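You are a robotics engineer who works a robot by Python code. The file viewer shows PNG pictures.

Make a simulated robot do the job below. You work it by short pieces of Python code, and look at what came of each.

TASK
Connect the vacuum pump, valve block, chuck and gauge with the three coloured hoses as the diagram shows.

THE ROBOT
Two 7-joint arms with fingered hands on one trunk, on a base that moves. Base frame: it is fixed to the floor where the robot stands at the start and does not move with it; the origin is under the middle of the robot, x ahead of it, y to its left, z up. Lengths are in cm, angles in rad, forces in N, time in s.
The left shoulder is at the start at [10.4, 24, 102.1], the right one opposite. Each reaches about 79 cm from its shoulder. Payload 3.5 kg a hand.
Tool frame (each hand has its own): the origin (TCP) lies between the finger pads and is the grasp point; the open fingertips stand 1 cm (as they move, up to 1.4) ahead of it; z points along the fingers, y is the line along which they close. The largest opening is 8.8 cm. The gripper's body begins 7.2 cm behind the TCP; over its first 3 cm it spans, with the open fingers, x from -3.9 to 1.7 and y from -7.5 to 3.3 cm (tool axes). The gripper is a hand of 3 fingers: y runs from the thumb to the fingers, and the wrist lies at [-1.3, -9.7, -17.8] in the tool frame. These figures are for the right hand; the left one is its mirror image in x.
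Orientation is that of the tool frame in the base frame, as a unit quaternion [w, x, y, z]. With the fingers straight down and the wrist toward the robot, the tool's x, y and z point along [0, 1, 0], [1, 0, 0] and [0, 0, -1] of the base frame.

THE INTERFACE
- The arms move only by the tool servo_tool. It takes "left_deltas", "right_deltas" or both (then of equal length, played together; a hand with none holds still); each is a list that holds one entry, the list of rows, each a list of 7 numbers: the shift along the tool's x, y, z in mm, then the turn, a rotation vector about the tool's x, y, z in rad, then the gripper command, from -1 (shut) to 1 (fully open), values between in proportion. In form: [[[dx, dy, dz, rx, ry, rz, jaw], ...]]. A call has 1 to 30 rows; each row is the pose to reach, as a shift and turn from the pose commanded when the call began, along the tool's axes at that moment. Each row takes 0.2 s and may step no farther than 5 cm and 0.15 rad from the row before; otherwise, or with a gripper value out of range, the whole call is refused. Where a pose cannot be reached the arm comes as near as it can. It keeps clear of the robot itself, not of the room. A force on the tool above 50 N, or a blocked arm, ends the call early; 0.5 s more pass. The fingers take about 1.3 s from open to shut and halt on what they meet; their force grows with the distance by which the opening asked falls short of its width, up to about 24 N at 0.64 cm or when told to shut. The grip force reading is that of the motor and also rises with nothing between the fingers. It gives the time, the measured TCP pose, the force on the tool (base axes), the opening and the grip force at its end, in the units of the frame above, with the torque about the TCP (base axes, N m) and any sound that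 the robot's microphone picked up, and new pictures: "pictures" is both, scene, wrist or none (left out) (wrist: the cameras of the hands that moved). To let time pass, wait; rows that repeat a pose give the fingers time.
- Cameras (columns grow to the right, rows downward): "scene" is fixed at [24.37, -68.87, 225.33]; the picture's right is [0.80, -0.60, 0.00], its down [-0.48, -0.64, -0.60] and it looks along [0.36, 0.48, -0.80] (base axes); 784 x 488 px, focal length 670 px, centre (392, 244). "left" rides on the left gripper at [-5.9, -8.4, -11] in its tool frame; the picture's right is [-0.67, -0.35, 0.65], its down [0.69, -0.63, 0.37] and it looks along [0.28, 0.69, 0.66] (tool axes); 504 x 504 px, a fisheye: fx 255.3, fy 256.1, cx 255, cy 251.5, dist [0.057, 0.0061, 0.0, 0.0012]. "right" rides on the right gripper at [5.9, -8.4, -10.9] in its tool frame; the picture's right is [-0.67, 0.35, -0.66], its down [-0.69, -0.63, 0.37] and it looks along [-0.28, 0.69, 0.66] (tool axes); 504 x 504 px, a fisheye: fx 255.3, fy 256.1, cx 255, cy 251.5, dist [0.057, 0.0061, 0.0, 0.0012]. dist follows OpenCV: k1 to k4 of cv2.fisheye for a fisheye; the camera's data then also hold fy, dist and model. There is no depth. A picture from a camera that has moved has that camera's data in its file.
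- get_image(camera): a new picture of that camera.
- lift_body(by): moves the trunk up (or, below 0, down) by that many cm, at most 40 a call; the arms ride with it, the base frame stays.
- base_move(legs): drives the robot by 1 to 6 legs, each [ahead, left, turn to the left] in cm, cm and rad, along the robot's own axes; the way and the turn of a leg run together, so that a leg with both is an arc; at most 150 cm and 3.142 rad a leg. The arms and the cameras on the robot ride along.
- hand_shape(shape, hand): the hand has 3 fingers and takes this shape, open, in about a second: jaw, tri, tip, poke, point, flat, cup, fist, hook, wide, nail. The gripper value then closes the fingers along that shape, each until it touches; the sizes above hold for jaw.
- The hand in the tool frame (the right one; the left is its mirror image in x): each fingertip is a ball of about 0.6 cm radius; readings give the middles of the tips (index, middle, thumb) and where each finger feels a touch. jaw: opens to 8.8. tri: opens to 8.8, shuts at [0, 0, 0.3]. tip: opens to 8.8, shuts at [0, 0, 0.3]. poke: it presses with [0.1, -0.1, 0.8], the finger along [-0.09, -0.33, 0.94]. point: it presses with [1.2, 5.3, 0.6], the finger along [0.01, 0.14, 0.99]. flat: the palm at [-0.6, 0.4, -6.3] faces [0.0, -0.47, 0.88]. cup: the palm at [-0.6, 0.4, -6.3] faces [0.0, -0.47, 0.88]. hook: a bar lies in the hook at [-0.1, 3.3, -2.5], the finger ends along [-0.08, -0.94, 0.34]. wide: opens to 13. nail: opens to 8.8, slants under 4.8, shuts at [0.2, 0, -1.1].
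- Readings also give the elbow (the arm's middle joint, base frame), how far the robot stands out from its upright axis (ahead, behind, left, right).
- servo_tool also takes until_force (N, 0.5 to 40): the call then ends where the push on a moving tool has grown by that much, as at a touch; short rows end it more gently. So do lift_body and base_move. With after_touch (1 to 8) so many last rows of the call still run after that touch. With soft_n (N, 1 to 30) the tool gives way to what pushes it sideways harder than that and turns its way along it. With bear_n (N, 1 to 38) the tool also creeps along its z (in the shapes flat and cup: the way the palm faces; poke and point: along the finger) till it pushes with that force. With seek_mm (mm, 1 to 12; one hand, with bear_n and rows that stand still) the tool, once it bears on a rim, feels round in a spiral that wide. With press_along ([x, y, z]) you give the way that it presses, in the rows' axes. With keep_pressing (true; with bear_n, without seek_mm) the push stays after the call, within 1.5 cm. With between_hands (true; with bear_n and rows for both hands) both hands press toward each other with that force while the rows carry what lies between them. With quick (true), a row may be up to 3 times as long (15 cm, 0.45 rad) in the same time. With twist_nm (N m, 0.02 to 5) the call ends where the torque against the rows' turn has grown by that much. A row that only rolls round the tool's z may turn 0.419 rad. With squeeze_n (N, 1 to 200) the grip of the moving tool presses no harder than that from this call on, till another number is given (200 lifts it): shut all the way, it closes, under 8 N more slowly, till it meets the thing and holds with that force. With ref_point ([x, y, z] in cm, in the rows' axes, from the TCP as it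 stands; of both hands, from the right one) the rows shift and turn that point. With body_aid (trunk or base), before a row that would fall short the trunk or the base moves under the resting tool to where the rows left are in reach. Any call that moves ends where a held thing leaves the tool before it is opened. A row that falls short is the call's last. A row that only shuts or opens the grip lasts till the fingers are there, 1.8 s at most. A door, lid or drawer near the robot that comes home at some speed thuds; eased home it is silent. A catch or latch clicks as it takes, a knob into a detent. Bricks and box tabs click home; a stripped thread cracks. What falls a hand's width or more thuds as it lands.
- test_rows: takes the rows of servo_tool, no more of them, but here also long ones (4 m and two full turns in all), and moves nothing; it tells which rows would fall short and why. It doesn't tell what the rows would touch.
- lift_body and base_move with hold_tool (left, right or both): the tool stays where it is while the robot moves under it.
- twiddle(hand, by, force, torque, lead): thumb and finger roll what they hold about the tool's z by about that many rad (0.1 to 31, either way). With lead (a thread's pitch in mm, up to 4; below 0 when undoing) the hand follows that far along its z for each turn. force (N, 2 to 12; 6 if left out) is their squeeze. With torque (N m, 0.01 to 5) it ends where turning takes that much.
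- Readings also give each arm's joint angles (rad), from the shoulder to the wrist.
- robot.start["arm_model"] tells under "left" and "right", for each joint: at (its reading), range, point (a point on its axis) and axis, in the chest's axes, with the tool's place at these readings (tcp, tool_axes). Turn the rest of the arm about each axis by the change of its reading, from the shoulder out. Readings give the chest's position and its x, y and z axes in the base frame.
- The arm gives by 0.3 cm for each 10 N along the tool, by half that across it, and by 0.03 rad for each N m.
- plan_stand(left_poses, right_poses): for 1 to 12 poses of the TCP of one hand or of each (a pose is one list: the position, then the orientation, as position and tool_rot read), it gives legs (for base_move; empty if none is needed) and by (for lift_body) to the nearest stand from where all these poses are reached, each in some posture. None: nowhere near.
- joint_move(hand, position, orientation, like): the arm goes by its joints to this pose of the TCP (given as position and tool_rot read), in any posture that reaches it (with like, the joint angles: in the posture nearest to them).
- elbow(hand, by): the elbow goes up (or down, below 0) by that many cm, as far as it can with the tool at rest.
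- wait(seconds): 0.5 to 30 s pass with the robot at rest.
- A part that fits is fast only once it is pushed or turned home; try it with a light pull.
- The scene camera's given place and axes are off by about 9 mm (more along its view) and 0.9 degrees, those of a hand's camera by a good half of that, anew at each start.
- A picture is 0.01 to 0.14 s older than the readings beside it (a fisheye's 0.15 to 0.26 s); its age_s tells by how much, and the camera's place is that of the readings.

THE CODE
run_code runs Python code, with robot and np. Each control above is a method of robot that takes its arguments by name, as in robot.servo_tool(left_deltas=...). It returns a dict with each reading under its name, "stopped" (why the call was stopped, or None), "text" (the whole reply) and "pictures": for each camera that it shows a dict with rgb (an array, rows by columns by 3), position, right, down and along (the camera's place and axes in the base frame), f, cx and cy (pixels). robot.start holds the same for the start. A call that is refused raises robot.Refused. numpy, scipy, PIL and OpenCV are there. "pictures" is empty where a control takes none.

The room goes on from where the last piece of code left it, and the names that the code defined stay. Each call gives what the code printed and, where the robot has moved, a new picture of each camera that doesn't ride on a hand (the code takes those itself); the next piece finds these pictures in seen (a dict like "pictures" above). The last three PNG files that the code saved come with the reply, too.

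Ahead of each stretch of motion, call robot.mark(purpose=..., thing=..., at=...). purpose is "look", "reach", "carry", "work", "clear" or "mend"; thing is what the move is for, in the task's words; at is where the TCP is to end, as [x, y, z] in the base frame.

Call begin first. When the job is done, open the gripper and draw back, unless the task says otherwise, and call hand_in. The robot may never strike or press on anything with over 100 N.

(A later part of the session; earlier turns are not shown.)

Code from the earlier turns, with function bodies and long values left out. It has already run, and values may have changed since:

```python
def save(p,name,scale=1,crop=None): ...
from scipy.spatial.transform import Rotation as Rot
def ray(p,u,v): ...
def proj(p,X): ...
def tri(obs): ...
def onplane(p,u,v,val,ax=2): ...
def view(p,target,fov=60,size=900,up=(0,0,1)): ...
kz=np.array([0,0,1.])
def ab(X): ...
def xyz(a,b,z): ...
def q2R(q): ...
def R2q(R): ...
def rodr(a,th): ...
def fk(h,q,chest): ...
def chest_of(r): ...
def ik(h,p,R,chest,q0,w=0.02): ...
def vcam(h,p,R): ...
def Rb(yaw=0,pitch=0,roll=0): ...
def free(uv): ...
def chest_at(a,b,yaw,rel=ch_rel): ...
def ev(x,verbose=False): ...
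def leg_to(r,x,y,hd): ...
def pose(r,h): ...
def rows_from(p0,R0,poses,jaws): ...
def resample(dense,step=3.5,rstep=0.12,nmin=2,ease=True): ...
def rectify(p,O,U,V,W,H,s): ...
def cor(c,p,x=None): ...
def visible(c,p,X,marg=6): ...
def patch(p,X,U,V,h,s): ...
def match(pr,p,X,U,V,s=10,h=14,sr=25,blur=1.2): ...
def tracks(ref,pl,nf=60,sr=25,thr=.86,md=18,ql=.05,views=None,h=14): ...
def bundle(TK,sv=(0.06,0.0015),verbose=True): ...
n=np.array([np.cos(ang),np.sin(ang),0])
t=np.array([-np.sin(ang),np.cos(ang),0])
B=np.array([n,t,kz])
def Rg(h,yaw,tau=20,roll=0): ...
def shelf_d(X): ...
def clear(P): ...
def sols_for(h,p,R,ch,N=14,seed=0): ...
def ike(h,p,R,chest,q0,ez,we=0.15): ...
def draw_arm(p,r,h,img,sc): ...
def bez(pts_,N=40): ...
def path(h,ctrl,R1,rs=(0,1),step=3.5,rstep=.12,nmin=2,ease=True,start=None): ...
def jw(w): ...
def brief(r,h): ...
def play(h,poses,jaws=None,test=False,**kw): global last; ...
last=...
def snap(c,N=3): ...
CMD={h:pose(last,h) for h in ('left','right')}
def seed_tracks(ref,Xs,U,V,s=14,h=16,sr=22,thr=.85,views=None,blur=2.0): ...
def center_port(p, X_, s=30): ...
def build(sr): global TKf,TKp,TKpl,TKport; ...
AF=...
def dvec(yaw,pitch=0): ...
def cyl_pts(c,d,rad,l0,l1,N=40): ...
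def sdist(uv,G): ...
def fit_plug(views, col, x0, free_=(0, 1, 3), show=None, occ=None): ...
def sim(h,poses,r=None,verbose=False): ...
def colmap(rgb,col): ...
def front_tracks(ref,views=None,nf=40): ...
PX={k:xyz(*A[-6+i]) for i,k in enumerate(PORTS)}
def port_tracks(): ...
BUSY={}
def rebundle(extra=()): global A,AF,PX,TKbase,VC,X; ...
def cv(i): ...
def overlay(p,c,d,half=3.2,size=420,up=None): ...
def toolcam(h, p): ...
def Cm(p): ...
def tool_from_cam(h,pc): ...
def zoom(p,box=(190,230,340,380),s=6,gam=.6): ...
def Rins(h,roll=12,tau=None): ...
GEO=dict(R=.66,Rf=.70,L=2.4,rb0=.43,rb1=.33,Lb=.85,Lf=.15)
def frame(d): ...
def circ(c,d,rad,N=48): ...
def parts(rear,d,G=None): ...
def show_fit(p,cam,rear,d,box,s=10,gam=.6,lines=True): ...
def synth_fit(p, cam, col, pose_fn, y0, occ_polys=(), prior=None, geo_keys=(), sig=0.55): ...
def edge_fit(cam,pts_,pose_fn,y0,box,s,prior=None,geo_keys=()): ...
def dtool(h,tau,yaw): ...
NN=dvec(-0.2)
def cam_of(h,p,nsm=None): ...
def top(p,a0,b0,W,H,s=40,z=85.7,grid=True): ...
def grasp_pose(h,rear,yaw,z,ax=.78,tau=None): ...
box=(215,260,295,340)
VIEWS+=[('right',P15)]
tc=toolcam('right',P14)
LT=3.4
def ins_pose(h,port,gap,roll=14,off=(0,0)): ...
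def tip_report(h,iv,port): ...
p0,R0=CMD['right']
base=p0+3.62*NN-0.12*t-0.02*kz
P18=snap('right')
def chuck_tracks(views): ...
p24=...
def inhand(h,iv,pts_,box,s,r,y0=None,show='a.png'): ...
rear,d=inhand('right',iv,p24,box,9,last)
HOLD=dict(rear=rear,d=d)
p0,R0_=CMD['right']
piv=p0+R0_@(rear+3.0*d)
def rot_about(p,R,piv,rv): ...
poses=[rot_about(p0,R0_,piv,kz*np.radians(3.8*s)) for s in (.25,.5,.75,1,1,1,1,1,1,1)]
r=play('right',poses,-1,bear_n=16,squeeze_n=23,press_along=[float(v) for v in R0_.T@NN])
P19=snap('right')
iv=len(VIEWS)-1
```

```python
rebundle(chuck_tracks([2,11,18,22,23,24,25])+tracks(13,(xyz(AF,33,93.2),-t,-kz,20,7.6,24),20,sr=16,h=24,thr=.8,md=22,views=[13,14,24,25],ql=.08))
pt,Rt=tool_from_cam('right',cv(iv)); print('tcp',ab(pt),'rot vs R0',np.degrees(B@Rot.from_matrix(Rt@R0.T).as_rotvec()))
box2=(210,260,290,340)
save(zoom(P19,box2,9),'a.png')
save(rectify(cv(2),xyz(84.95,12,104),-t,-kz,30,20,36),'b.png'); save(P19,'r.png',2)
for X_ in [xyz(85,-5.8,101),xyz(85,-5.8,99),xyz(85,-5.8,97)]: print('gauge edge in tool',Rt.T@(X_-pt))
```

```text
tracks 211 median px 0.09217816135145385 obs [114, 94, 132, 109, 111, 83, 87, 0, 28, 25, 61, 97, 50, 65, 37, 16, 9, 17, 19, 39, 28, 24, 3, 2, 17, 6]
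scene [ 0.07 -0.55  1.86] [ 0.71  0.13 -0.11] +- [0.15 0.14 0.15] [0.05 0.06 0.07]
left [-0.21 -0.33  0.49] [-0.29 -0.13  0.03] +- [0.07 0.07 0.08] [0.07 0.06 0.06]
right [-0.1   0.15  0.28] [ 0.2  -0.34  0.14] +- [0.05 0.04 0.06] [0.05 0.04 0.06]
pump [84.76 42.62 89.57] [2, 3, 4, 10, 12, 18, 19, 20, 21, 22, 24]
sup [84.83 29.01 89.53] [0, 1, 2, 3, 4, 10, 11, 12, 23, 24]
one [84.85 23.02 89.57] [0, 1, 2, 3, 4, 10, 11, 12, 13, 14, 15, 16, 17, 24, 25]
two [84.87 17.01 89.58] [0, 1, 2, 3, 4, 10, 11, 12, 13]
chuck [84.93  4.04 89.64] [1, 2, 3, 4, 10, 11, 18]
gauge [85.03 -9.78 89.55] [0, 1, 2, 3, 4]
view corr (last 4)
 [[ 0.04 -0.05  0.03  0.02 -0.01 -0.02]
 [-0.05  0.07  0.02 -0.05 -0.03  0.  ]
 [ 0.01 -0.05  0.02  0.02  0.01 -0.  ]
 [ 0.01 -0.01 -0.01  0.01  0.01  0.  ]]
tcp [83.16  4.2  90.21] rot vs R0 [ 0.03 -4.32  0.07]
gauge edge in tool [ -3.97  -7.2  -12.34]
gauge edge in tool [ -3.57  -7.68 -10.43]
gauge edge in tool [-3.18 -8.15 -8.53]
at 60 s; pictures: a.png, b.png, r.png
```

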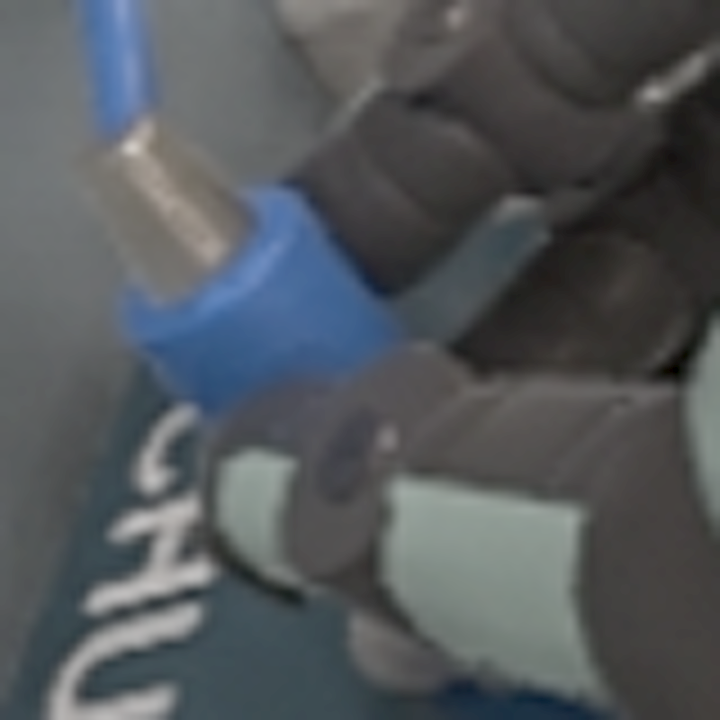

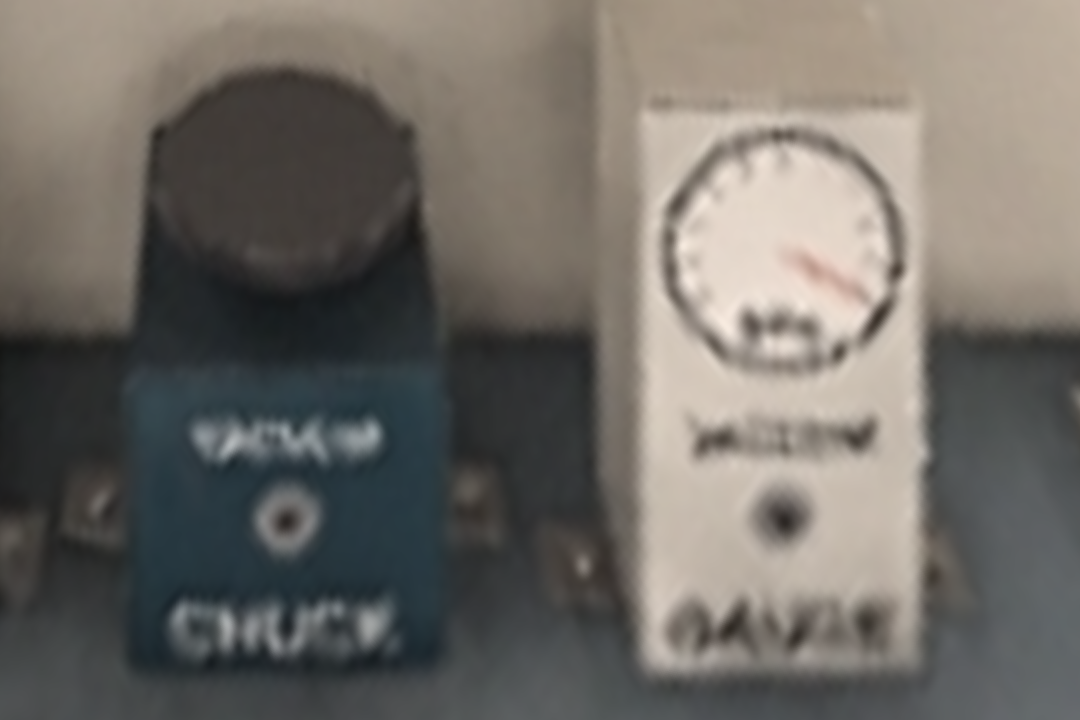

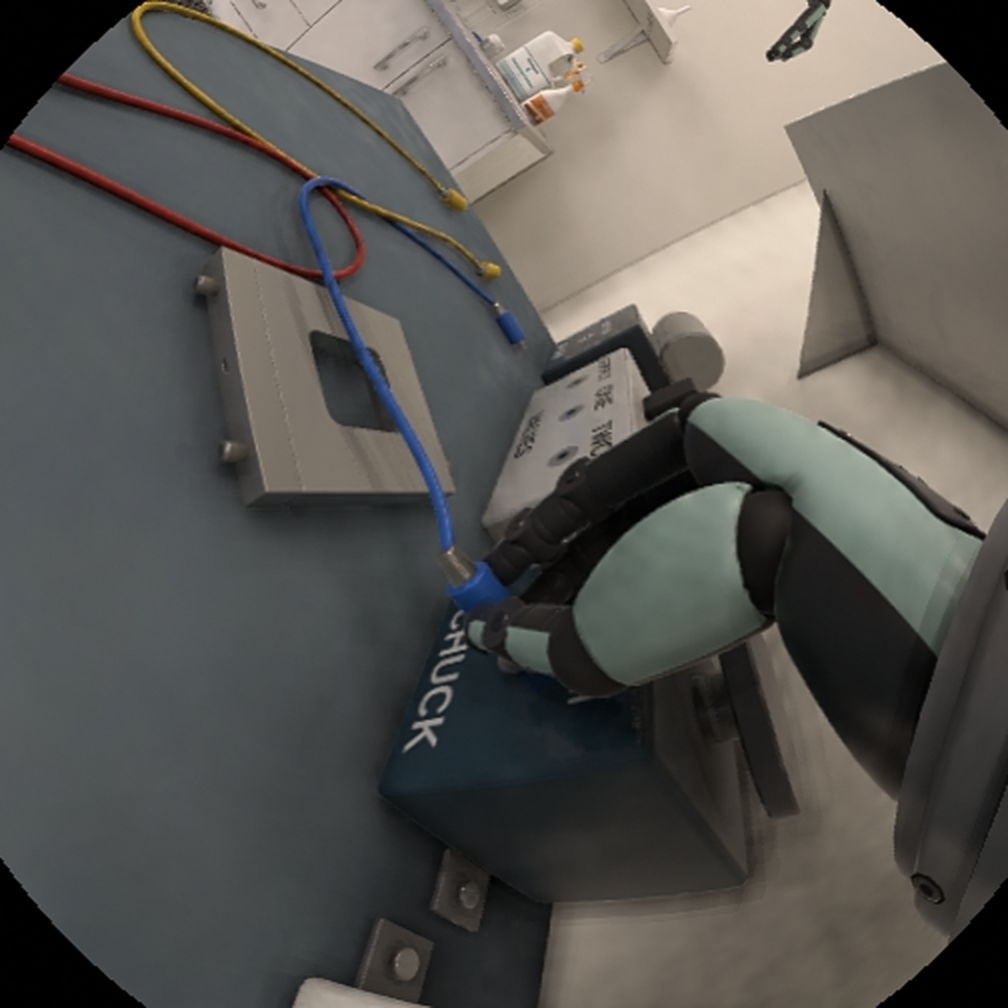

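```python
p25={'sl':[(325,235),(370,295),(400,328),(165,375),(192,412)],'fl':[(275,183),(295,190),(125,318),(133,342)],
     'ring':[(280,255),(230,305),(175,338)],'barb':[(90,190),(135,275),(170,300),(218,272),(250,225),(210,170),(175,130)]}
rear,d=inhand('right',iv,p25,box2,9,last,y0=[1.1,-.1,.6,10,-4])
Xs,e=tri([(cv(21),874/2,42/2),(cv(22),797/2,153/2),(cv(23),779/2,116/2),(cv(18),890/2,190/2)]); print('shelf lower front left corner',ab(Xs),e)
Xs,e=tri([(cv(12),634/2,336/2),(cv(22),797/2,153/2),(cv(18),890/2,190/2)]); print('shelf lower front left corner',ab(Xs),e)
Xs,e=tri([(cv(21),880/2,384/2),(cv(22),821/2,401/2),(cv(23),809/2,366/2),(cv(19),957/2,304/2),(cv(13),765/2,705/2)]); print('bracket foot',ab(Xs),e)
Xs,e=tri([(cv(21),933/2,140/2),(cv(22),838/2,218/2),(cv(23),823/2,178/2),(cv(18),921/2,282/2)]); print('bracket nose',ab(Xs),e)
```

```text
rms 1.27 y [ 1.18 -0.06  0.65  8.05 -3.25] +- [0.03 0.04 0.05 1.09 0.92]
world rear [82.13  4.3  89.35] tip [85.53  4.22 89.51] dir [ 1.   -0.02  0.05]
shelf lower front left corner [ 75.75  43.34 115.14] [0.07, 0.03, 0.05, 0.0]
shelf lower front left corner [ 75.59  42.48 114.75] [0.14, 0.11, 0.03]
bracket foot [ 96.43  39.79 106.26] [0.07, 0.08, 0.12, 0.06, 0.02]
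bracket nose [ 81.95  40.16 114.84] [0.08, 0.1, 0.07, 0.08]
at 60 s; pictures: a.png
```

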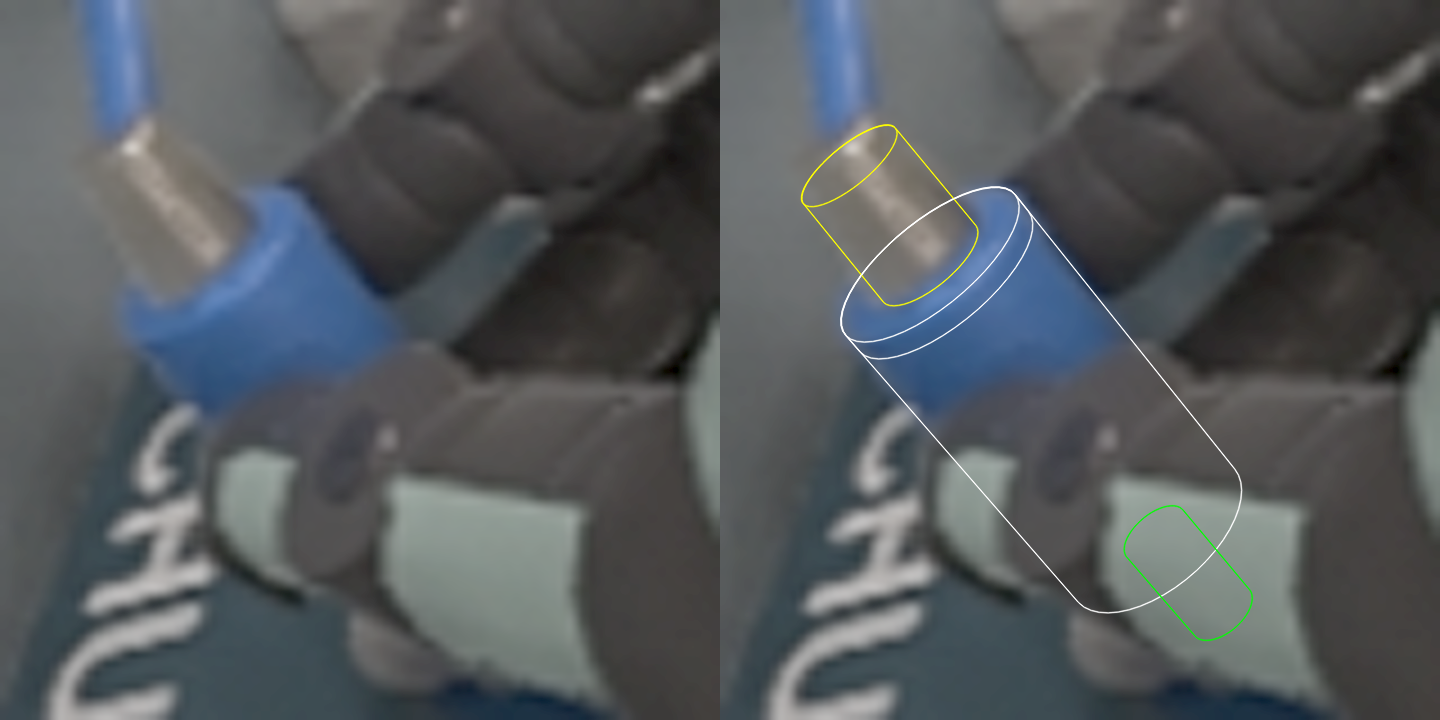

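```python
HOLD=dict(rear=rear,d=d)
def shelf_d(X):
    a,b,z=ab(X); dd=np.array([max(75.6-a,0),max(b-43.3,0),max(114.9-z,z-117,0)]); return np.linalg.norm(dd)
CMD['right']=pose(last,'right')
robot.mark(purpose='mend',thing='blue hose',at=CMD['right'][0].round(1).tolist())
r=play('right',[CMD['right']]*5,-1,soft_n=1.5,squeeze_n=14)
CMD['right']=pose(r,'right'); p0,R0_=CMD['right']
print('rot vs R0',np.degrees(B@Rot.from_matrix(R0_@R0.T).as_rotvec()),'mean F',B@np.array(r['right_mean force']))
P20=snap('right'); save(np.hstack([show_fit(P19,tc,rear,d,box2,9),show_fit(P20,tc,rear,d,box2,9)]),'a.png')
```

```text
right t 60.9 stopped None | tcp [83.24  4.38 90.18] F [-13.36   0.47  -0.9 ] T [ 0.05 -1.07 -1.01] open 0.76 grip 5.0 | q [ 1.23  1.11 -0.76  1.69  2.32 -1.2  -0.67] E [ 59. -28. 101.] chest z 105.47
    right_touch: [[0.62, 0.55, 0.51], [-0.93, 0.3, 0.48], [0.22, -0.91, 0.49]]
    right joints allow a turn about the tool's z of: [2.443, -1.222]
    tips [[0.42, 0.84, 0.29], [-0.87, 0.6, 0.24], [0.19, -1.22, 0.34]]
rot vs R0 [ 0.18 -4.47 -0.11] mean F [-13.49  -0.06  -1.29]
at 61 s; pictures: scene, a.png
```

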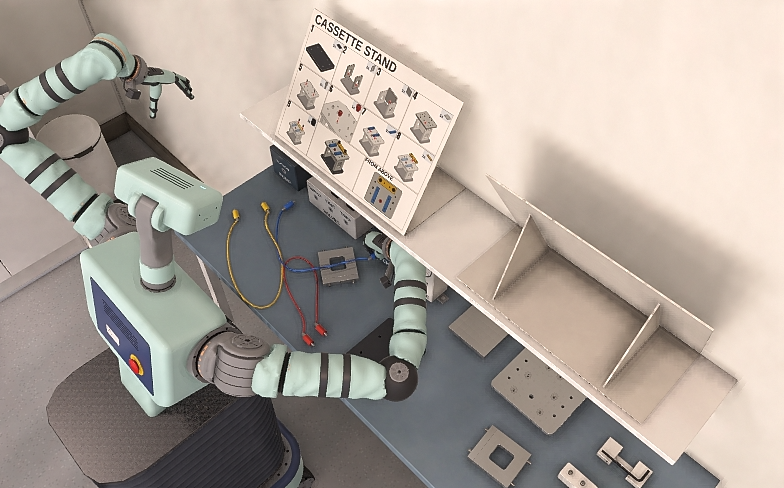

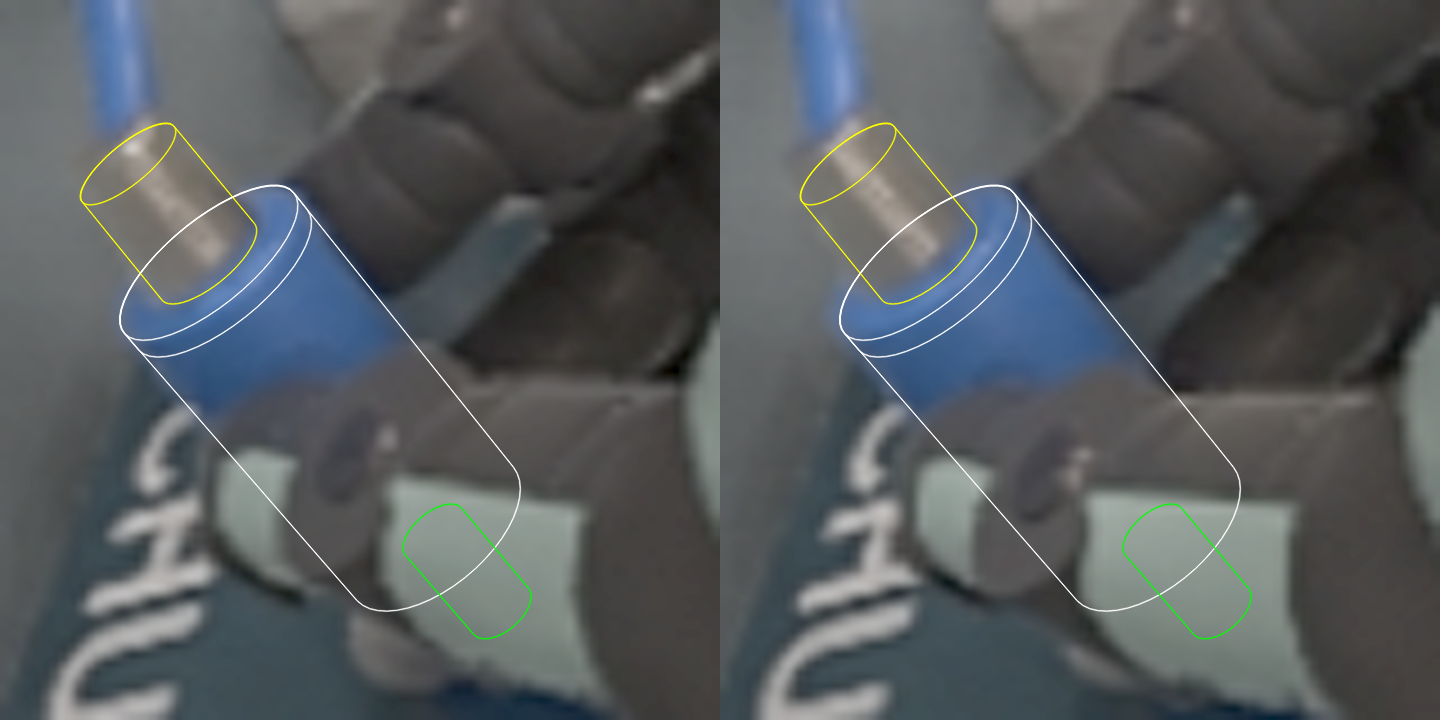

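```python
pm,Rm=pose(last,'right')
Rc=Rot.from_rotvec(B.T@np.radians([0,-2.4,1.3])).as_matrix()@R0; pc_=pm+0.18*n-0.05*t
CMD['right']=(pc_,Rc)
piv=pm+Rm@(HOLD['rear']+1.3*HOLD['d'])
tgt=pm-0.10*n-0.08*t
poses=[(pc_+(tgt-pc_)*.6,Rm)]+[rot_about(tgt,Rm,piv,NN*np.radians(-10*s)) for s in (.15,.45,.75,1,1,1)]
sim('right',poses)
robot.mark(purpose='mend',thing='blue hose',at=poses[-1][0].round(1).tolist())
r=play('right',poses,-1); print('mean F',B@np.array(r['right_mean force']))
P21=snap('right'); VIEWS.append(('right',P21)); iv=len(VIEWS)-1; BUSY[iv]=('chuck',)
rebundle(chuck_tracks([2,11,18,22,24,25,26])+tracks(13,(xyz(AF,33,93.2),-t,-kz,20,7.6,24),20,sr=16,h=24,thr=.8,md=22,views=[13,14,24,26],ql=.08))
save(np.hstack([zoom(P21,box2,9),show_fit(P21,cv(iv),PX['chuck']-2.9*NN,NN,box2,9)]),'a.png')
```

```text
sim: rows 7 shelf clr 1.8 ik err 0.00 elbow zmin 100 joint margin 0.54 end E [ 61. -26. 103.] W [ 81.  -7. 107.] q [ 1.36  1.1  -0.86  1.7   2.23 -1.3  -0.51]
right t 62.4 stopped None | tcp [83.06  4.18 90.22] F [-0.42 -0.15  2.1 ] T [ 0.   -0.04 -0.02] open 0.77 grip 5.5 | q [ 1.35  1.11 -0.86  1.72  2.21 -1.29 -0.5 ] E [ 61. -27. 103.] chest z 105.48
    right_touch: [[0.58, 0.43, 0.52], [-0.84, 0.27, 0.61], [0.21, -0.8, 0.31]]
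    right joints allow a turn about the tool's z of: [2.269, -1.396]
    tips [[0.42, 0.84, 0.29], [-0.92, 0.54, 0.29], [0.2, -1.13, 0.22]]
mean F [-0.28 -0.37  2.35]
tracks 219 median px 0.08937476883333162 obs [114, 94, 132, 109, 111, 83, 87, 0, 28, 25, 61, 98, 50, 72, 44, 16, 9, 17, 20, 39, 28, 24, 4, 2, 24, 6, 10]
scene [ 0.06 -0.55  1.85] [ 0.72  0.14 -0.11] +- [0.15 0.14 0.15] [0.05 0.05 0.06]
left [-0.21 -0.33  0.49] [-0.29 -0.13  0.03] +- [0.06 0.07 0.08] [0.06 0.06 0.06]
right [-0.1   0.15  0.27] [ 0.21 -0.34  0.14] +- [0.05 0.04 0.06] [0.05 0.04 0.06]
pump [84.77 42.62 89.56] [2, 3, 4, 10, 12, 18, 19, 20, 21, 22, 24, 26]
sup [84.84 29.01 89.51] [0, 1, 2, 3, 4, 10, 11, 12, 23, 24, 26]
one [84.86 23.02 89.56] [0, 1, 2, 3, 4, 10, 11, 12, 13, 14, 15, 16, 17, 24, 25, 26]
two [84.88 17.01 89.58] [0, 1, 2, 3, 4, 10, 11, 12, 13]
chuck [84.94  4.03 89.63] [1, 2, 3, 4, 10, 11, 18]
gauge [85.04 -9.78 89.55] [0, 1, 2, 3, 4]
view corr (last 4)
 [[-0.05  0.08  0.03 -0.05 -0.04  0.  ]
 [ 0.01 -0.05  0.03  0.01  0.   -0.01]
 [ 0.01 -0.   -0.    0.    0.    0.  ]
 [ 0.03 -0.03 -0.03  0.03  0.04  0.02]]
at 62 s; pictures: scene, a.png
```

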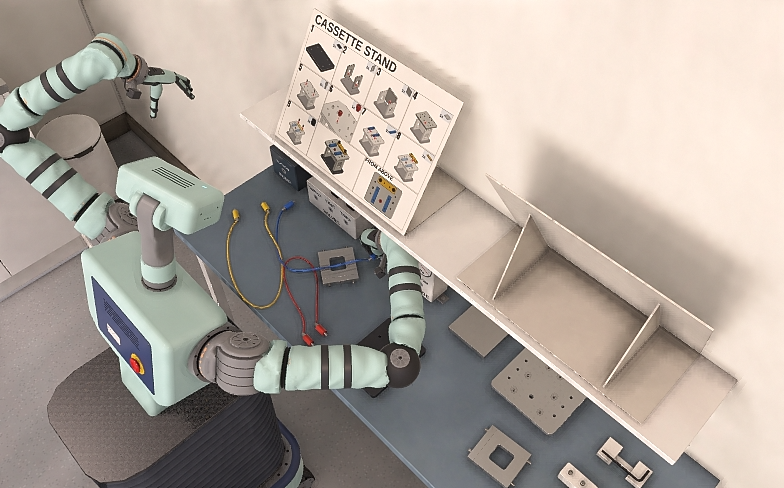

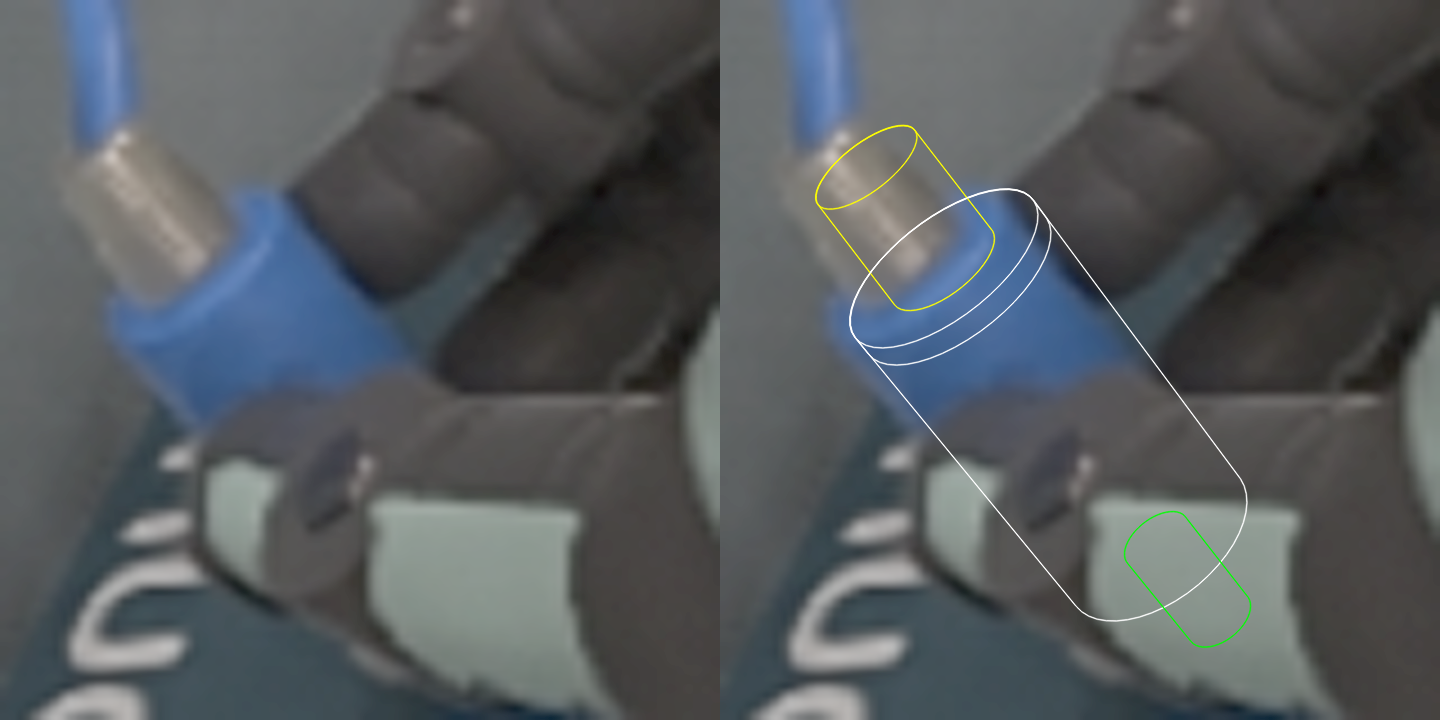

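```python
p0,R0_=CMD['right']
robot.mark(purpose='mend',thing='blue hose',at=(p0-.3*kz-.3*n).round(1).tolist())
r=play('right',[(p0,R0_),(p0,R0_),(p0-.3*kz-.3*n-.05*t,R0_),(p0-.3*kz-.3*n-.05*t,R0_)],jw(2.8))
P22=snap('right'); VIEWS.append(('right',P22)); iv=len(VIEWS)-1; BUSY[iv]=('chuck',)
rebundle(chuck_tracks([2,11,18,22,24,26,27])+tracks(13,(xyz(AF,33,93.2),-t,-kz,20,7.6,24),20,sr=16,h=24,thr=.8,md=22,views=[13,14,26,27],ql=.08))
save(np.hstack([zoom(P22,box,9),show_fit(P22,cv(iv),PX['chuck']-2.9*NN,NN,box,9)]),'a.png'); save(P22,'r.png',2)
```

```text
right t 64.4 stopped None | tcp [82.71  4.24 89.81] F [ 0.67 -0.29  0.2 ] T [-0.03  0.    0.02] open 2.7 grip 0.1 | q [ 1.34  1.12 -0.86  1.74  2.2  -1.28 -0.5 ] E [ 61. -26. 103.] chest z 105.47
    right joints allow a turn about the tool's z of: [2.269, -1.396]
    tips [[0.41, 1.96, 0.32], [-0.92, 1.99, 0.29], [0.09, -2.15, 0.3]]
tracks 227 median px 0.08797500628113898 obs [114, 94, 132, 109, 111, 83, 87, 0, 28, 25, 61, 99, 50, 79, 51, 16, 9, 17, 21, 39, 28, 24, 5, 2, 24, 6, 17, 4]
scene [ 0.06 -0.54  1.83] [ 0.71  0.14 -0.1 ] +- [0.15 0.14 0.15] [0.05 0.05 0.06]
left [-0.21 -0.33  0.48] [-0.29 -0.12  0.03] +- [0.06 0.07 0.08] [0.06 0.06 0.06]
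right [-0.1   0.15  0.27] [ 0.2  -0.33  0.15] +- [0.05 0.04 0.06] [0.05 0.04 0.05]
pump [84.77 42.61 89.56] [2, 3, 4, 10, 12, 18, 19, 20, 21, 22, 24, 26]
sup [84.84 29.   89.52] [0, 1, 2, 3, 4, 10, 11, 12, 23, 24, 26]
one [84.86 23.01 89.57] [0, 1, 2, 3, 4, 10, 11, 12, 13, 14, 15, 16, 17, 24, 25, 26]
two [84.87 17.   89.58] [0, 1, 2, 3, 4, 10, 11, 12, 13]
chuck [84.93  4.02 89.63] [1, 2, 3, 4, 10, 11, 18]
gauge [85.03 -9.79 89.55] [0, 1, 2, 3, 4]
view corr (last 4)
 [[ 0.   -0.06  0.03  0.01 -0.   -0.01]
 [-0.   -0.01 -0.    0.01 -0.    0.  ]
 [ 0.02 -0.04 -0.03  0.04  0.04  0.02]
 [ 0.11  0.06 -0.02 -0.03  0.07  0.03]]
at 64 s; pictures: scene, a.png, r.png
```

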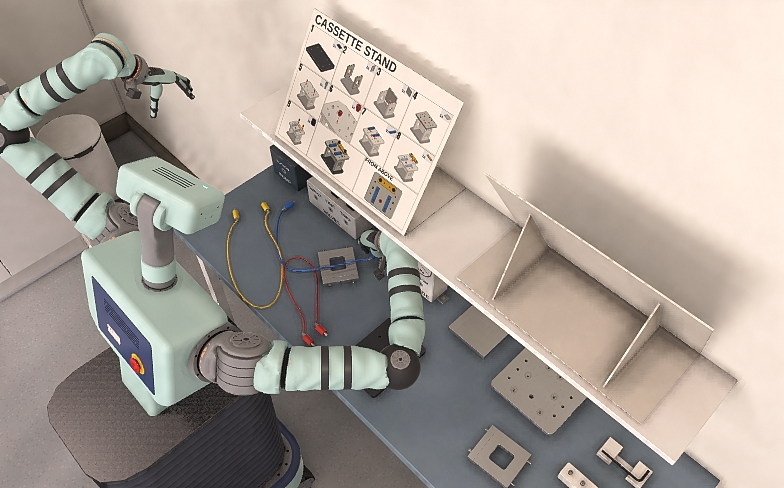

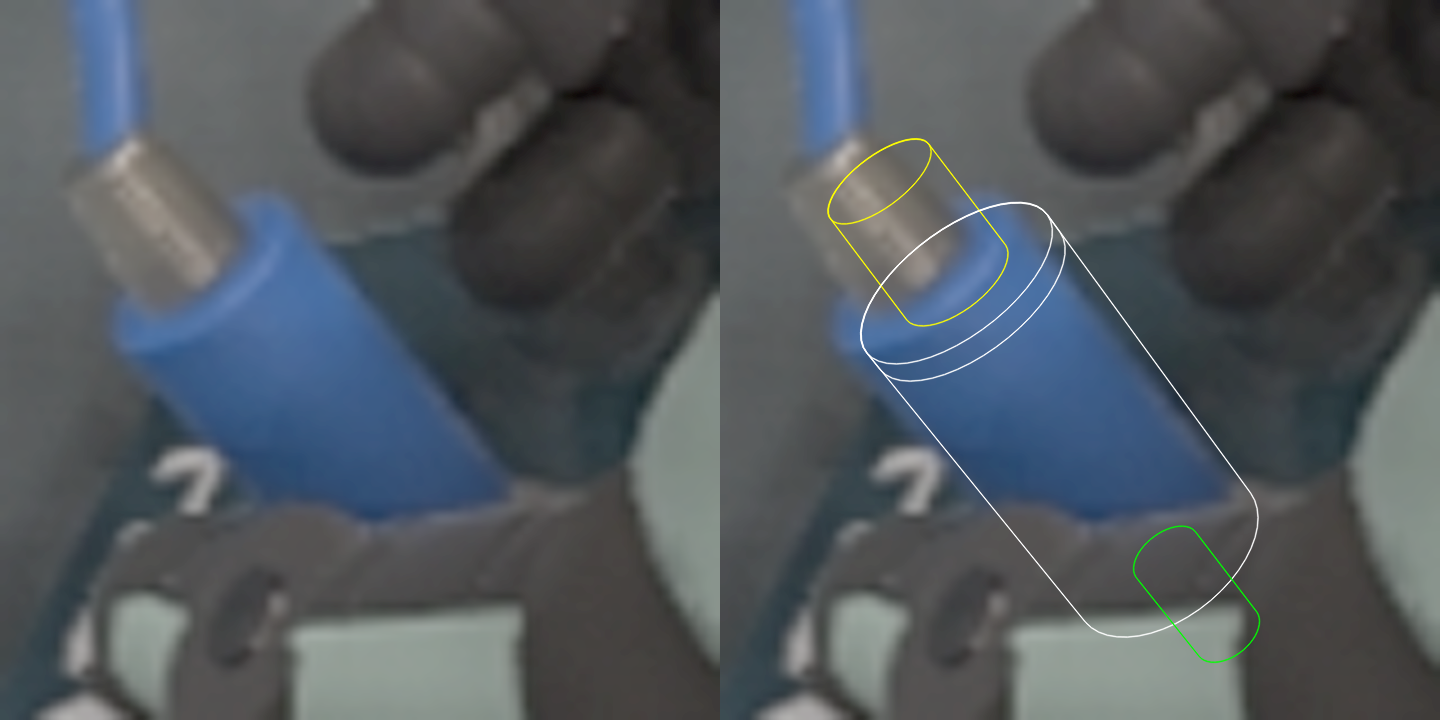

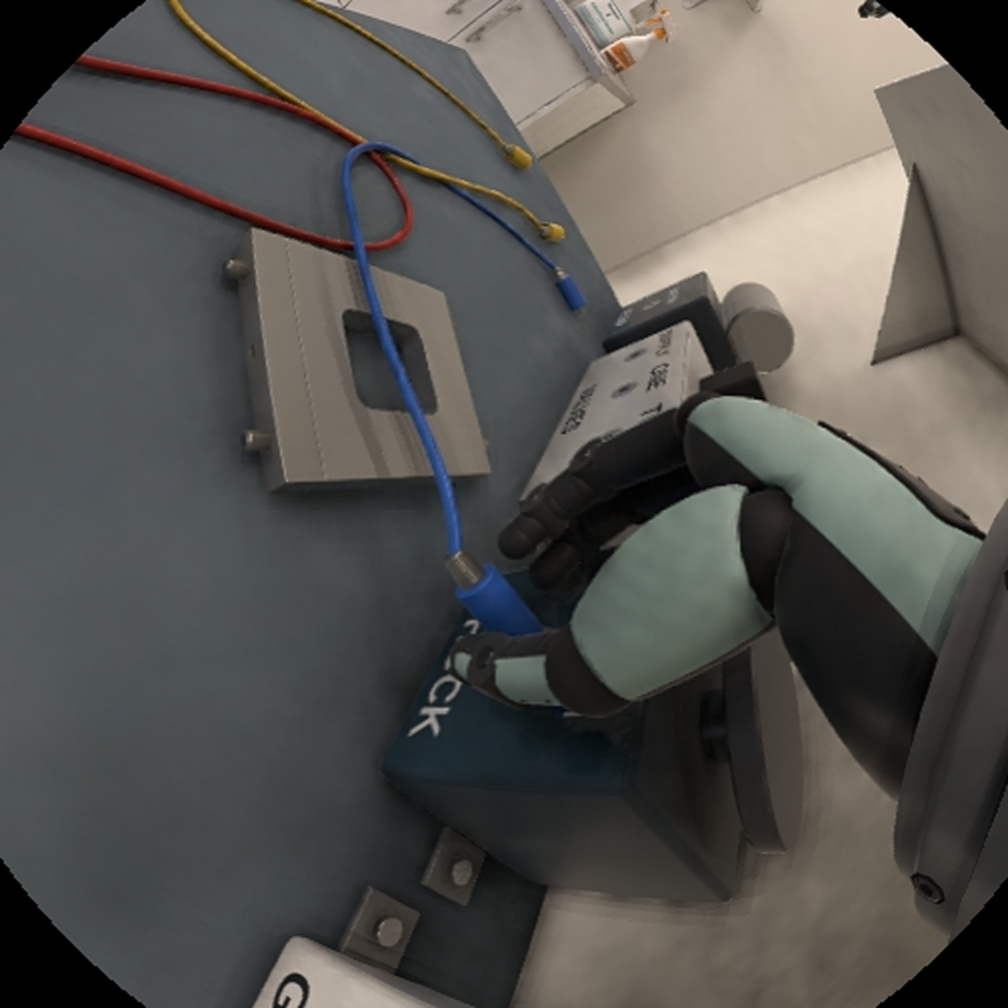

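```python
p27={'sl':[(325,240),(400,345),(460,425),(508,487),(160,395),(205,450),(250,497)],'fl':[(265,193),(288,205),(113,325),(120,352)],
     'ring':[(272,265),(225,315),(165,348)],'barb':[(78,210),(125,285),(160,312),(205,288),(240,240),(205,190),(165,143)]}
def seat_fit(iv,port,pts_,box,s,show='a.png'):
    pc=cv(iv); fn=lambda y:(PX[port]-y[0]*dvec(y[1],y[2]),dvec(y[1],y[2]))
    y=edge_fit(pc,pts_,fn,[2.9,0,0],box,s,prior=lambda y:[y[1]/2.,y[2]/4.])
    rear,d=fn(y); print('gap %.2f'%(y[0]-GEO['L']),'rear',ab(rear)); h=VIEWS[iv][0]; pt,Rt=tool_from_cam(h,pc); print('in tool',Rt.T@(rear-pt),Rt.T@d)
    if show: save(np.hstack([zoom(VIEWS[iv][1],box,s),show_fit(VIEWS[iv][1],pc,rear,d,box,s)]),show)
    return rear,d
rear,d=seat_fit(iv,'chuck',p27,box,9)
PLf=snap('left'); PS=snap('scene')
save(np.hstack([overlay(cor('left',PLf),rear+1.3*d,d,5,500,up=kz),overlay(cor('scene',PS),rear+1.3*d,d,5,500,up=kz)]),'b.png')
```

```text
rms 1.52 y [3.06 0.05 3.61] +- [0.03 0.65 0.69]
gap 0.46 rear [81.87  4.02 89.44]
in tool [ 1.13 -0.26  0.21] [-0.99 -0.03  0.14]
at 64 s; pictures: a.png, b.png
```

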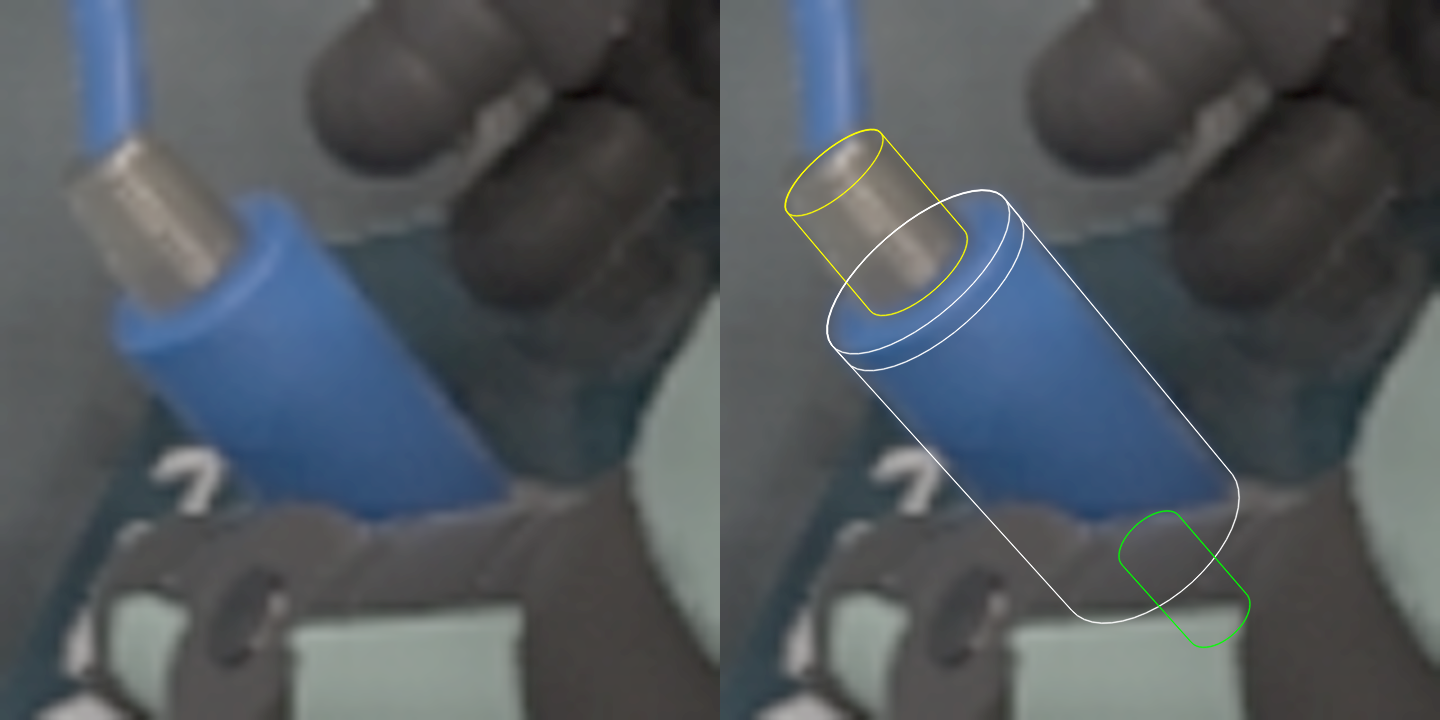

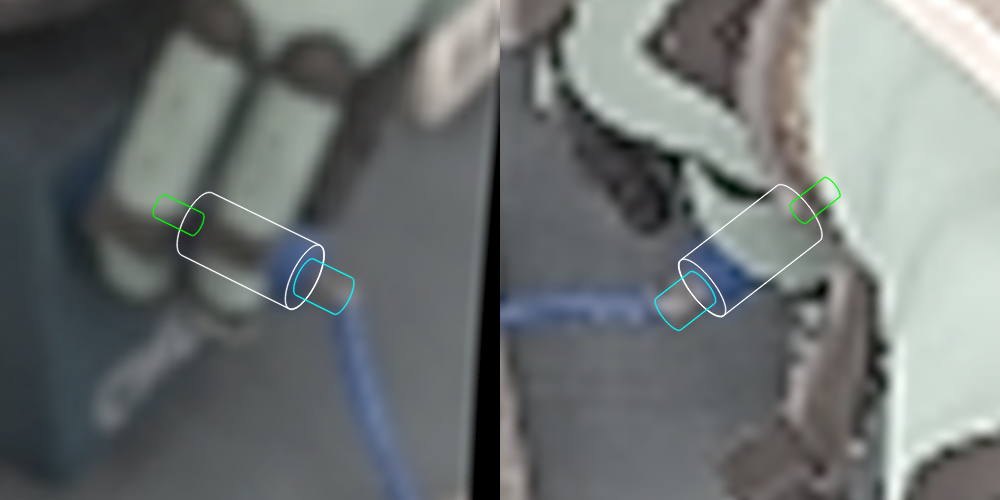

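```python
p0,R0_=CMD['right']; pt,Rt=tool_from_cam('right',cv(iv))
shift=Rt@(Rt.T@(rear-pt)-np.array([.76,-.12,.15])); print(B@shift)
p1=p0+shift
robot.mark(purpose='mend',thing='blue hose',at=p1.round(1).tolist())
r=play('right',[(p1,R0_)]*4,[jw(2.8),jw(2.8),-1,-1],squeeze_n=22)
HOLD=dict(rear=np.array([.76,-.12,.15]),d=Rt.T@d)
piv=PX['chuck']+(p0-pt); ax=np.cross(d,NN)
poses=[rot_about(p1,R0_,piv,ax*s) for s in (.4,.8,1,1,1,1,1,1,1,1,1,1)]
robot.mark(purpose='work',thing='blue hose',at=(p1+.5*NN).round(1).tolist())
pb=pose(r,'right')[0]
r=play('right',poses,-1,bear_n=18,press_along=[float(v) for v in R0_.T@NN]); print('mean F',B@np.array(r['right_mean force']),'moved',B@(pose(r,'right')[0]-pb))
P23=snap('right'); VIEWS.append(('right',P23)); iv=len(VIEWS)-1; BUSY[iv]=('chuck',)
rebundle(chuck_tracks([2,11,18,22,24,26,28])+tracks(13,(xyz(AF,33,93.2),-t,-kz,20,7.6,24),20,sr=16,h=24,thr=.8,md=22,views=[13,14,26,28],ql=.08))
save(np.hstack([zoom(P23,box,9),show_fit(P23,cv(iv),PX['chuck']-2.6*NN,NN,box,9)]),'a.png')
```

```text
[-0.35 -0.15 -0.14]
right t 66.6 stopped None | tcp [82.51  4.1  89.53] F [-2.37  1.12  1.  ] T [-0.01  0.02 -0.02] open 0.85 grip 15.2 | q [ 1.33  1.13 -0.86  1.75  2.2  -1.27 -0.5 ] E [ 60. -27. 103.] chest z 105.48
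    right_touch: [[0.41, 0.8, 0.31], [-0.88, 0.71, 0.42], [-0.1, -0.59, 0.32]]
    right joints allow a turn about the tool's z of: [2.269, -1.396]
    tips [[0.6, 1.12, 0.27], [-0.83, 1.07, 0.32], [-0.02, -0.98, 0.21]]
right t 69.4 stopped None | tcp [82.99  4.24 89.87] F [-12.76   1.91   0.2 ] T [-0.02  0.04  0.15] open 0.81 grip 21.8 | q [ 1.37  1.09 -0.88  1.66  2.28 -1.34 -0.5 ] E [ 61. -26. 103.] chest z 105.62
    right_touch: [[0.08, 0.78, 0.22], [-0.88, 0.72, 0.4], [0.53, -0.51, 0.24]]
    right joints allow a turn about the tool's z of: [2.443, -1.047]
    tips [[0.05, 1.11, 0.3], [-1.06, 1.08, 0.29], [0.5, -0.93, 0.14]]
mean F [-13.49   1.72   0.18] moved [0.48 0.14 0.34]
tracks 235 median px 0.08621007109045589 obs [114, 94, 132, 109, 111, 83, 87, 0, 28, 25, 61, 100, 50, 86, 58, 16, 9, 17, 22, 39, 28, 24, 6, 2, 24, 6, 24, 4, 7]
scene [ 0.06 -0.55  1.84] [ 0.71  0.14 -0.1 ] +- [0.15 0.14 0.15] [0.05 0.05 0.06]
left [-0.21 -0.33  0.48] [-0.29 -0.12  0.03] +- [0.06 0.07 0.08] [0.06 0.06 0.06]
right [-0.1   0.15  0.27] [ 0.2  -0.34  0.15] +- [0.05 0.04 0.06] [0.05 0.04 0.05]
pump [84.76 42.61 89.56] [2, 3, 4, 10, 12, 18, 19, 20, 21, 22, 24, 26]
sup [84.83 29.01 89.53] [0, 1, 2, 3, 4, 10, 11, 12, 23, 24, 26, 28]
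one [84.85 23.01 89.57] [0, 1, 2, 3, 4, 10, 11, 12, 13, 14, 15, 16, 17, 24, 25, 26, 28]
two [84.87 17.01 89.58] [0, 1, 2, 3, 4, 10, 11, 12, 13]
chuck [84.93  4.02 89.63] [1, 2, 3, 4, 10, 11, 18]
gauge [85.03 -9.79 89.55] [0, 1, 2, 3, 4]
view corr (last 4)
 [[-0.   -0.01 -0.01  0.01  0.    0.  ]
 [ 0.02 -0.04 -0.03  0.04  0.04  0.02]
 [ 0.11  0.06 -0.02 -0.03  0.07  0.03]
 [-0.03  0.02  0.01 -0.02 -0.03 -0.01]]
at 69 s; pictures: scene, a.png
```

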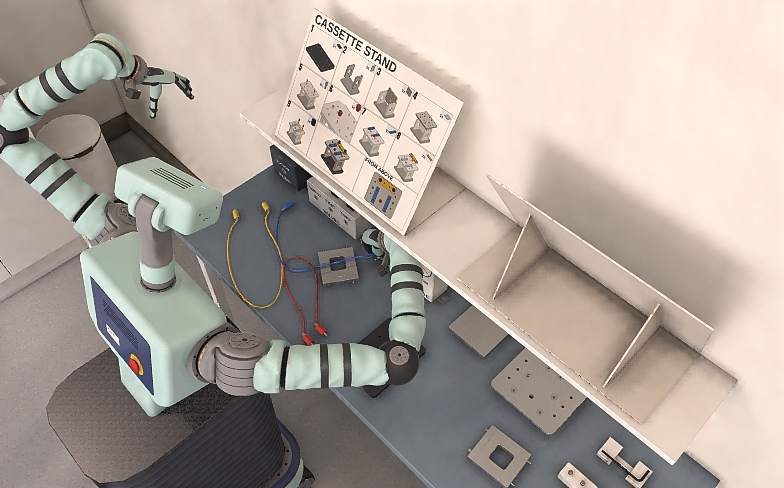

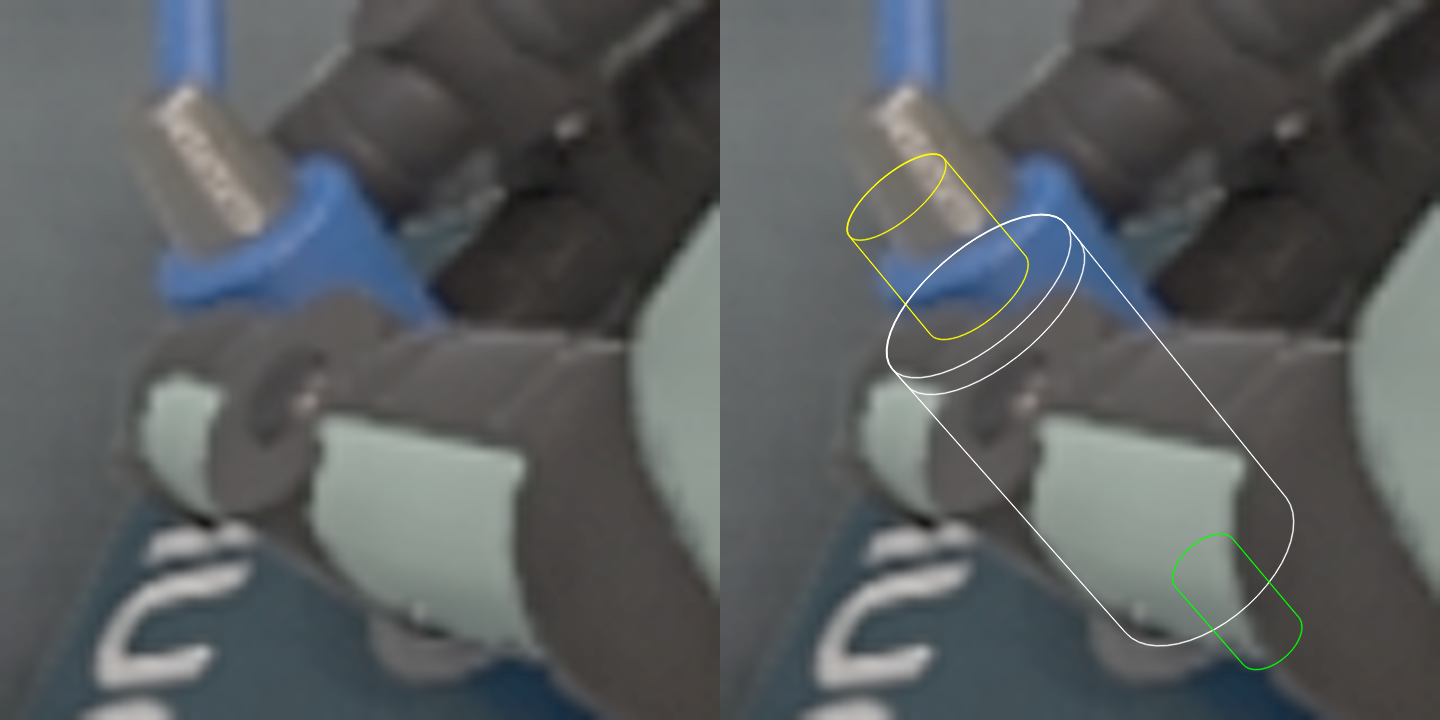

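```python
pm,Rm=pose(last,'right'); CMD['right']=(pm+.2*NN,Rm)
robot.mark(purpose='work',thing='blue hose',at=(pm-.7*NN).round(1).tolist())
p2=pm-.45*NN-.08*t-.08*kz
r=play('right',[(pm-.1*NN,Rm),(p2,Rm),(p2,Rm),(p2,Rm),(p2,Rm)],-1,squeeze_n=12); print('mean F',B@np.array(r['right_mean force']))
Pa=snap('right')
p3=p2-.3*NN
r=play('right',[(p2-.15*NN,Rm),(p3,Rm),(p3,Rm),(p3,Rm),(p3,Rm)],-1); print('mean F',B@np.array(r['right_mean force']))
Pb=snap('right')
VIEWS+=[('right',Pa),('right',Pb)]; iv=len(VIEWS)-1; BUSY[iv]=BUSY[iv-1]=('chuck',)
rebundle(chuck_tracks([2,11,18,22,24,26,29,30])+tracks(13,(xyz(AF,33,93.2),-t,-kz,20,7.6,24),20,sr=16,h=24,thr=.8,md=22,views=[13,14,26,29,30],ql=.08))
save(np.hstack([show_fit(VIEWS[i][1],cv(i),PX['chuck']-3.05*NN,NN,box,9) for i in (iv-1,iv)]),'a.png')
```

```text
right t 70.5 stopped None | tcp [82.74  4.   89.74] F [-0.62 -0.12  1.4 ] T [-0.04 -0.02 -0.02] open 0.93 grip 11.7 | q [ 1.36  1.1  -0.87  1.69  2.27 -1.33 -0.49] E [ 61. -26. 103.] chest z 105.57
    right_touch: [[0.54, 0.78, 0.33], [-0.83, 0.71, 0.4], [0.31, -0.56, 0.25]]
    right joints allow a turn about the tool's z of: [2.269, -1.047]
    tips [[0.51, 1.13, 0.31], [-0.85, 1.12, 0.27], [0.29, -1.08, 0.26]]
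mean F [-0.97  0.96  0.85]
right t 72.0 stopped None | tcp [82.72  3.88 89.68] F [3.65 0.12 1.7 ] T [-0.02 -0.09  0.02] open 0.76 grip 11.6 | q [ 1.35  1.11 -0.87  1.7   2.26 -1.32 -0.49] E [ 61. -26. 103.] chest z 105.59
    right_touch: [[0.53, 0.66, 0.28], [-0.87, 0.68, 0.41], [0.18, -0.67, 0.28]]
    right joints allow a turn about the tool's z of: [2.269, -1.047]
    tips [[0.47, 1.03, 0.32], [-0.94, 1.12, 0.47], [0.19, -0.99, 0.29]]
mean F [4.1  0.25 2.2 ]
tracks 243 median px 0.08465881909475635 obs [114, 94, 132, 109, 111, 83, 87, 0, 28, 25, 61, 101, 50, 93, 65, 16, 9, 17, 23, 39, 28, 24, 7, 2, 24, 6, 31, 4, 7, 6, 7]
scene [ 0.06 -0.54  1.84] [ 0.71  0.14 -0.11] +- [0.15 0.14 0.15] [0.05 0.05 0.06]
left [-0.21 -0.33  0.49] [-0.29 -0.13  0.03] +- [0.06 0.07 0.08] [0.06 0.06 0.06]
right [-0.1   0.15  0.27] [ 0.2  -0.34  0.14] +- [0.05 0.04 0.06] [0.05 0.04 0.05]
pump [84.77 42.62 89.56] [2, 3, 4, 10, 12, 18, 19, 20, 21, 22, 24, 26]
sup [84.83 29.01 89.54] [0, 1, 2, 3, 4, 10, 11, 12, 23, 24, 26, 28, 29, 30]
one [84.86 23.02 89.56] [0, 1, 2, 3, 4, 10, 11, 12, 13, 14, 15, 16, 17, 24, 25, 26, 28, 29, 30]
two [84.88 17.01 89.58] [0, 1, 2, 3, 4, 10, 11, 12, 13]
chuck [84.94  4.03 89.62] [1, 2, 3, 4, 10, 11, 18]
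gauge [85.03 -9.78 89.55] [0, 1, 2, 3, 4]
view corr (last 4)
 [[ 0.12  0.06 -0.02 -0.04  0.07  0.03]
 [-0.03  0.03  0.02 -0.02 -0.03 -0.  ]
 [-0.02 -0.01  0.    0.   -0.02 -0.01]
 [ 0.01 -0.05 -0.01  0.03  0.01 -0.01]]
at 72 s; pictures: scene, a.png
```

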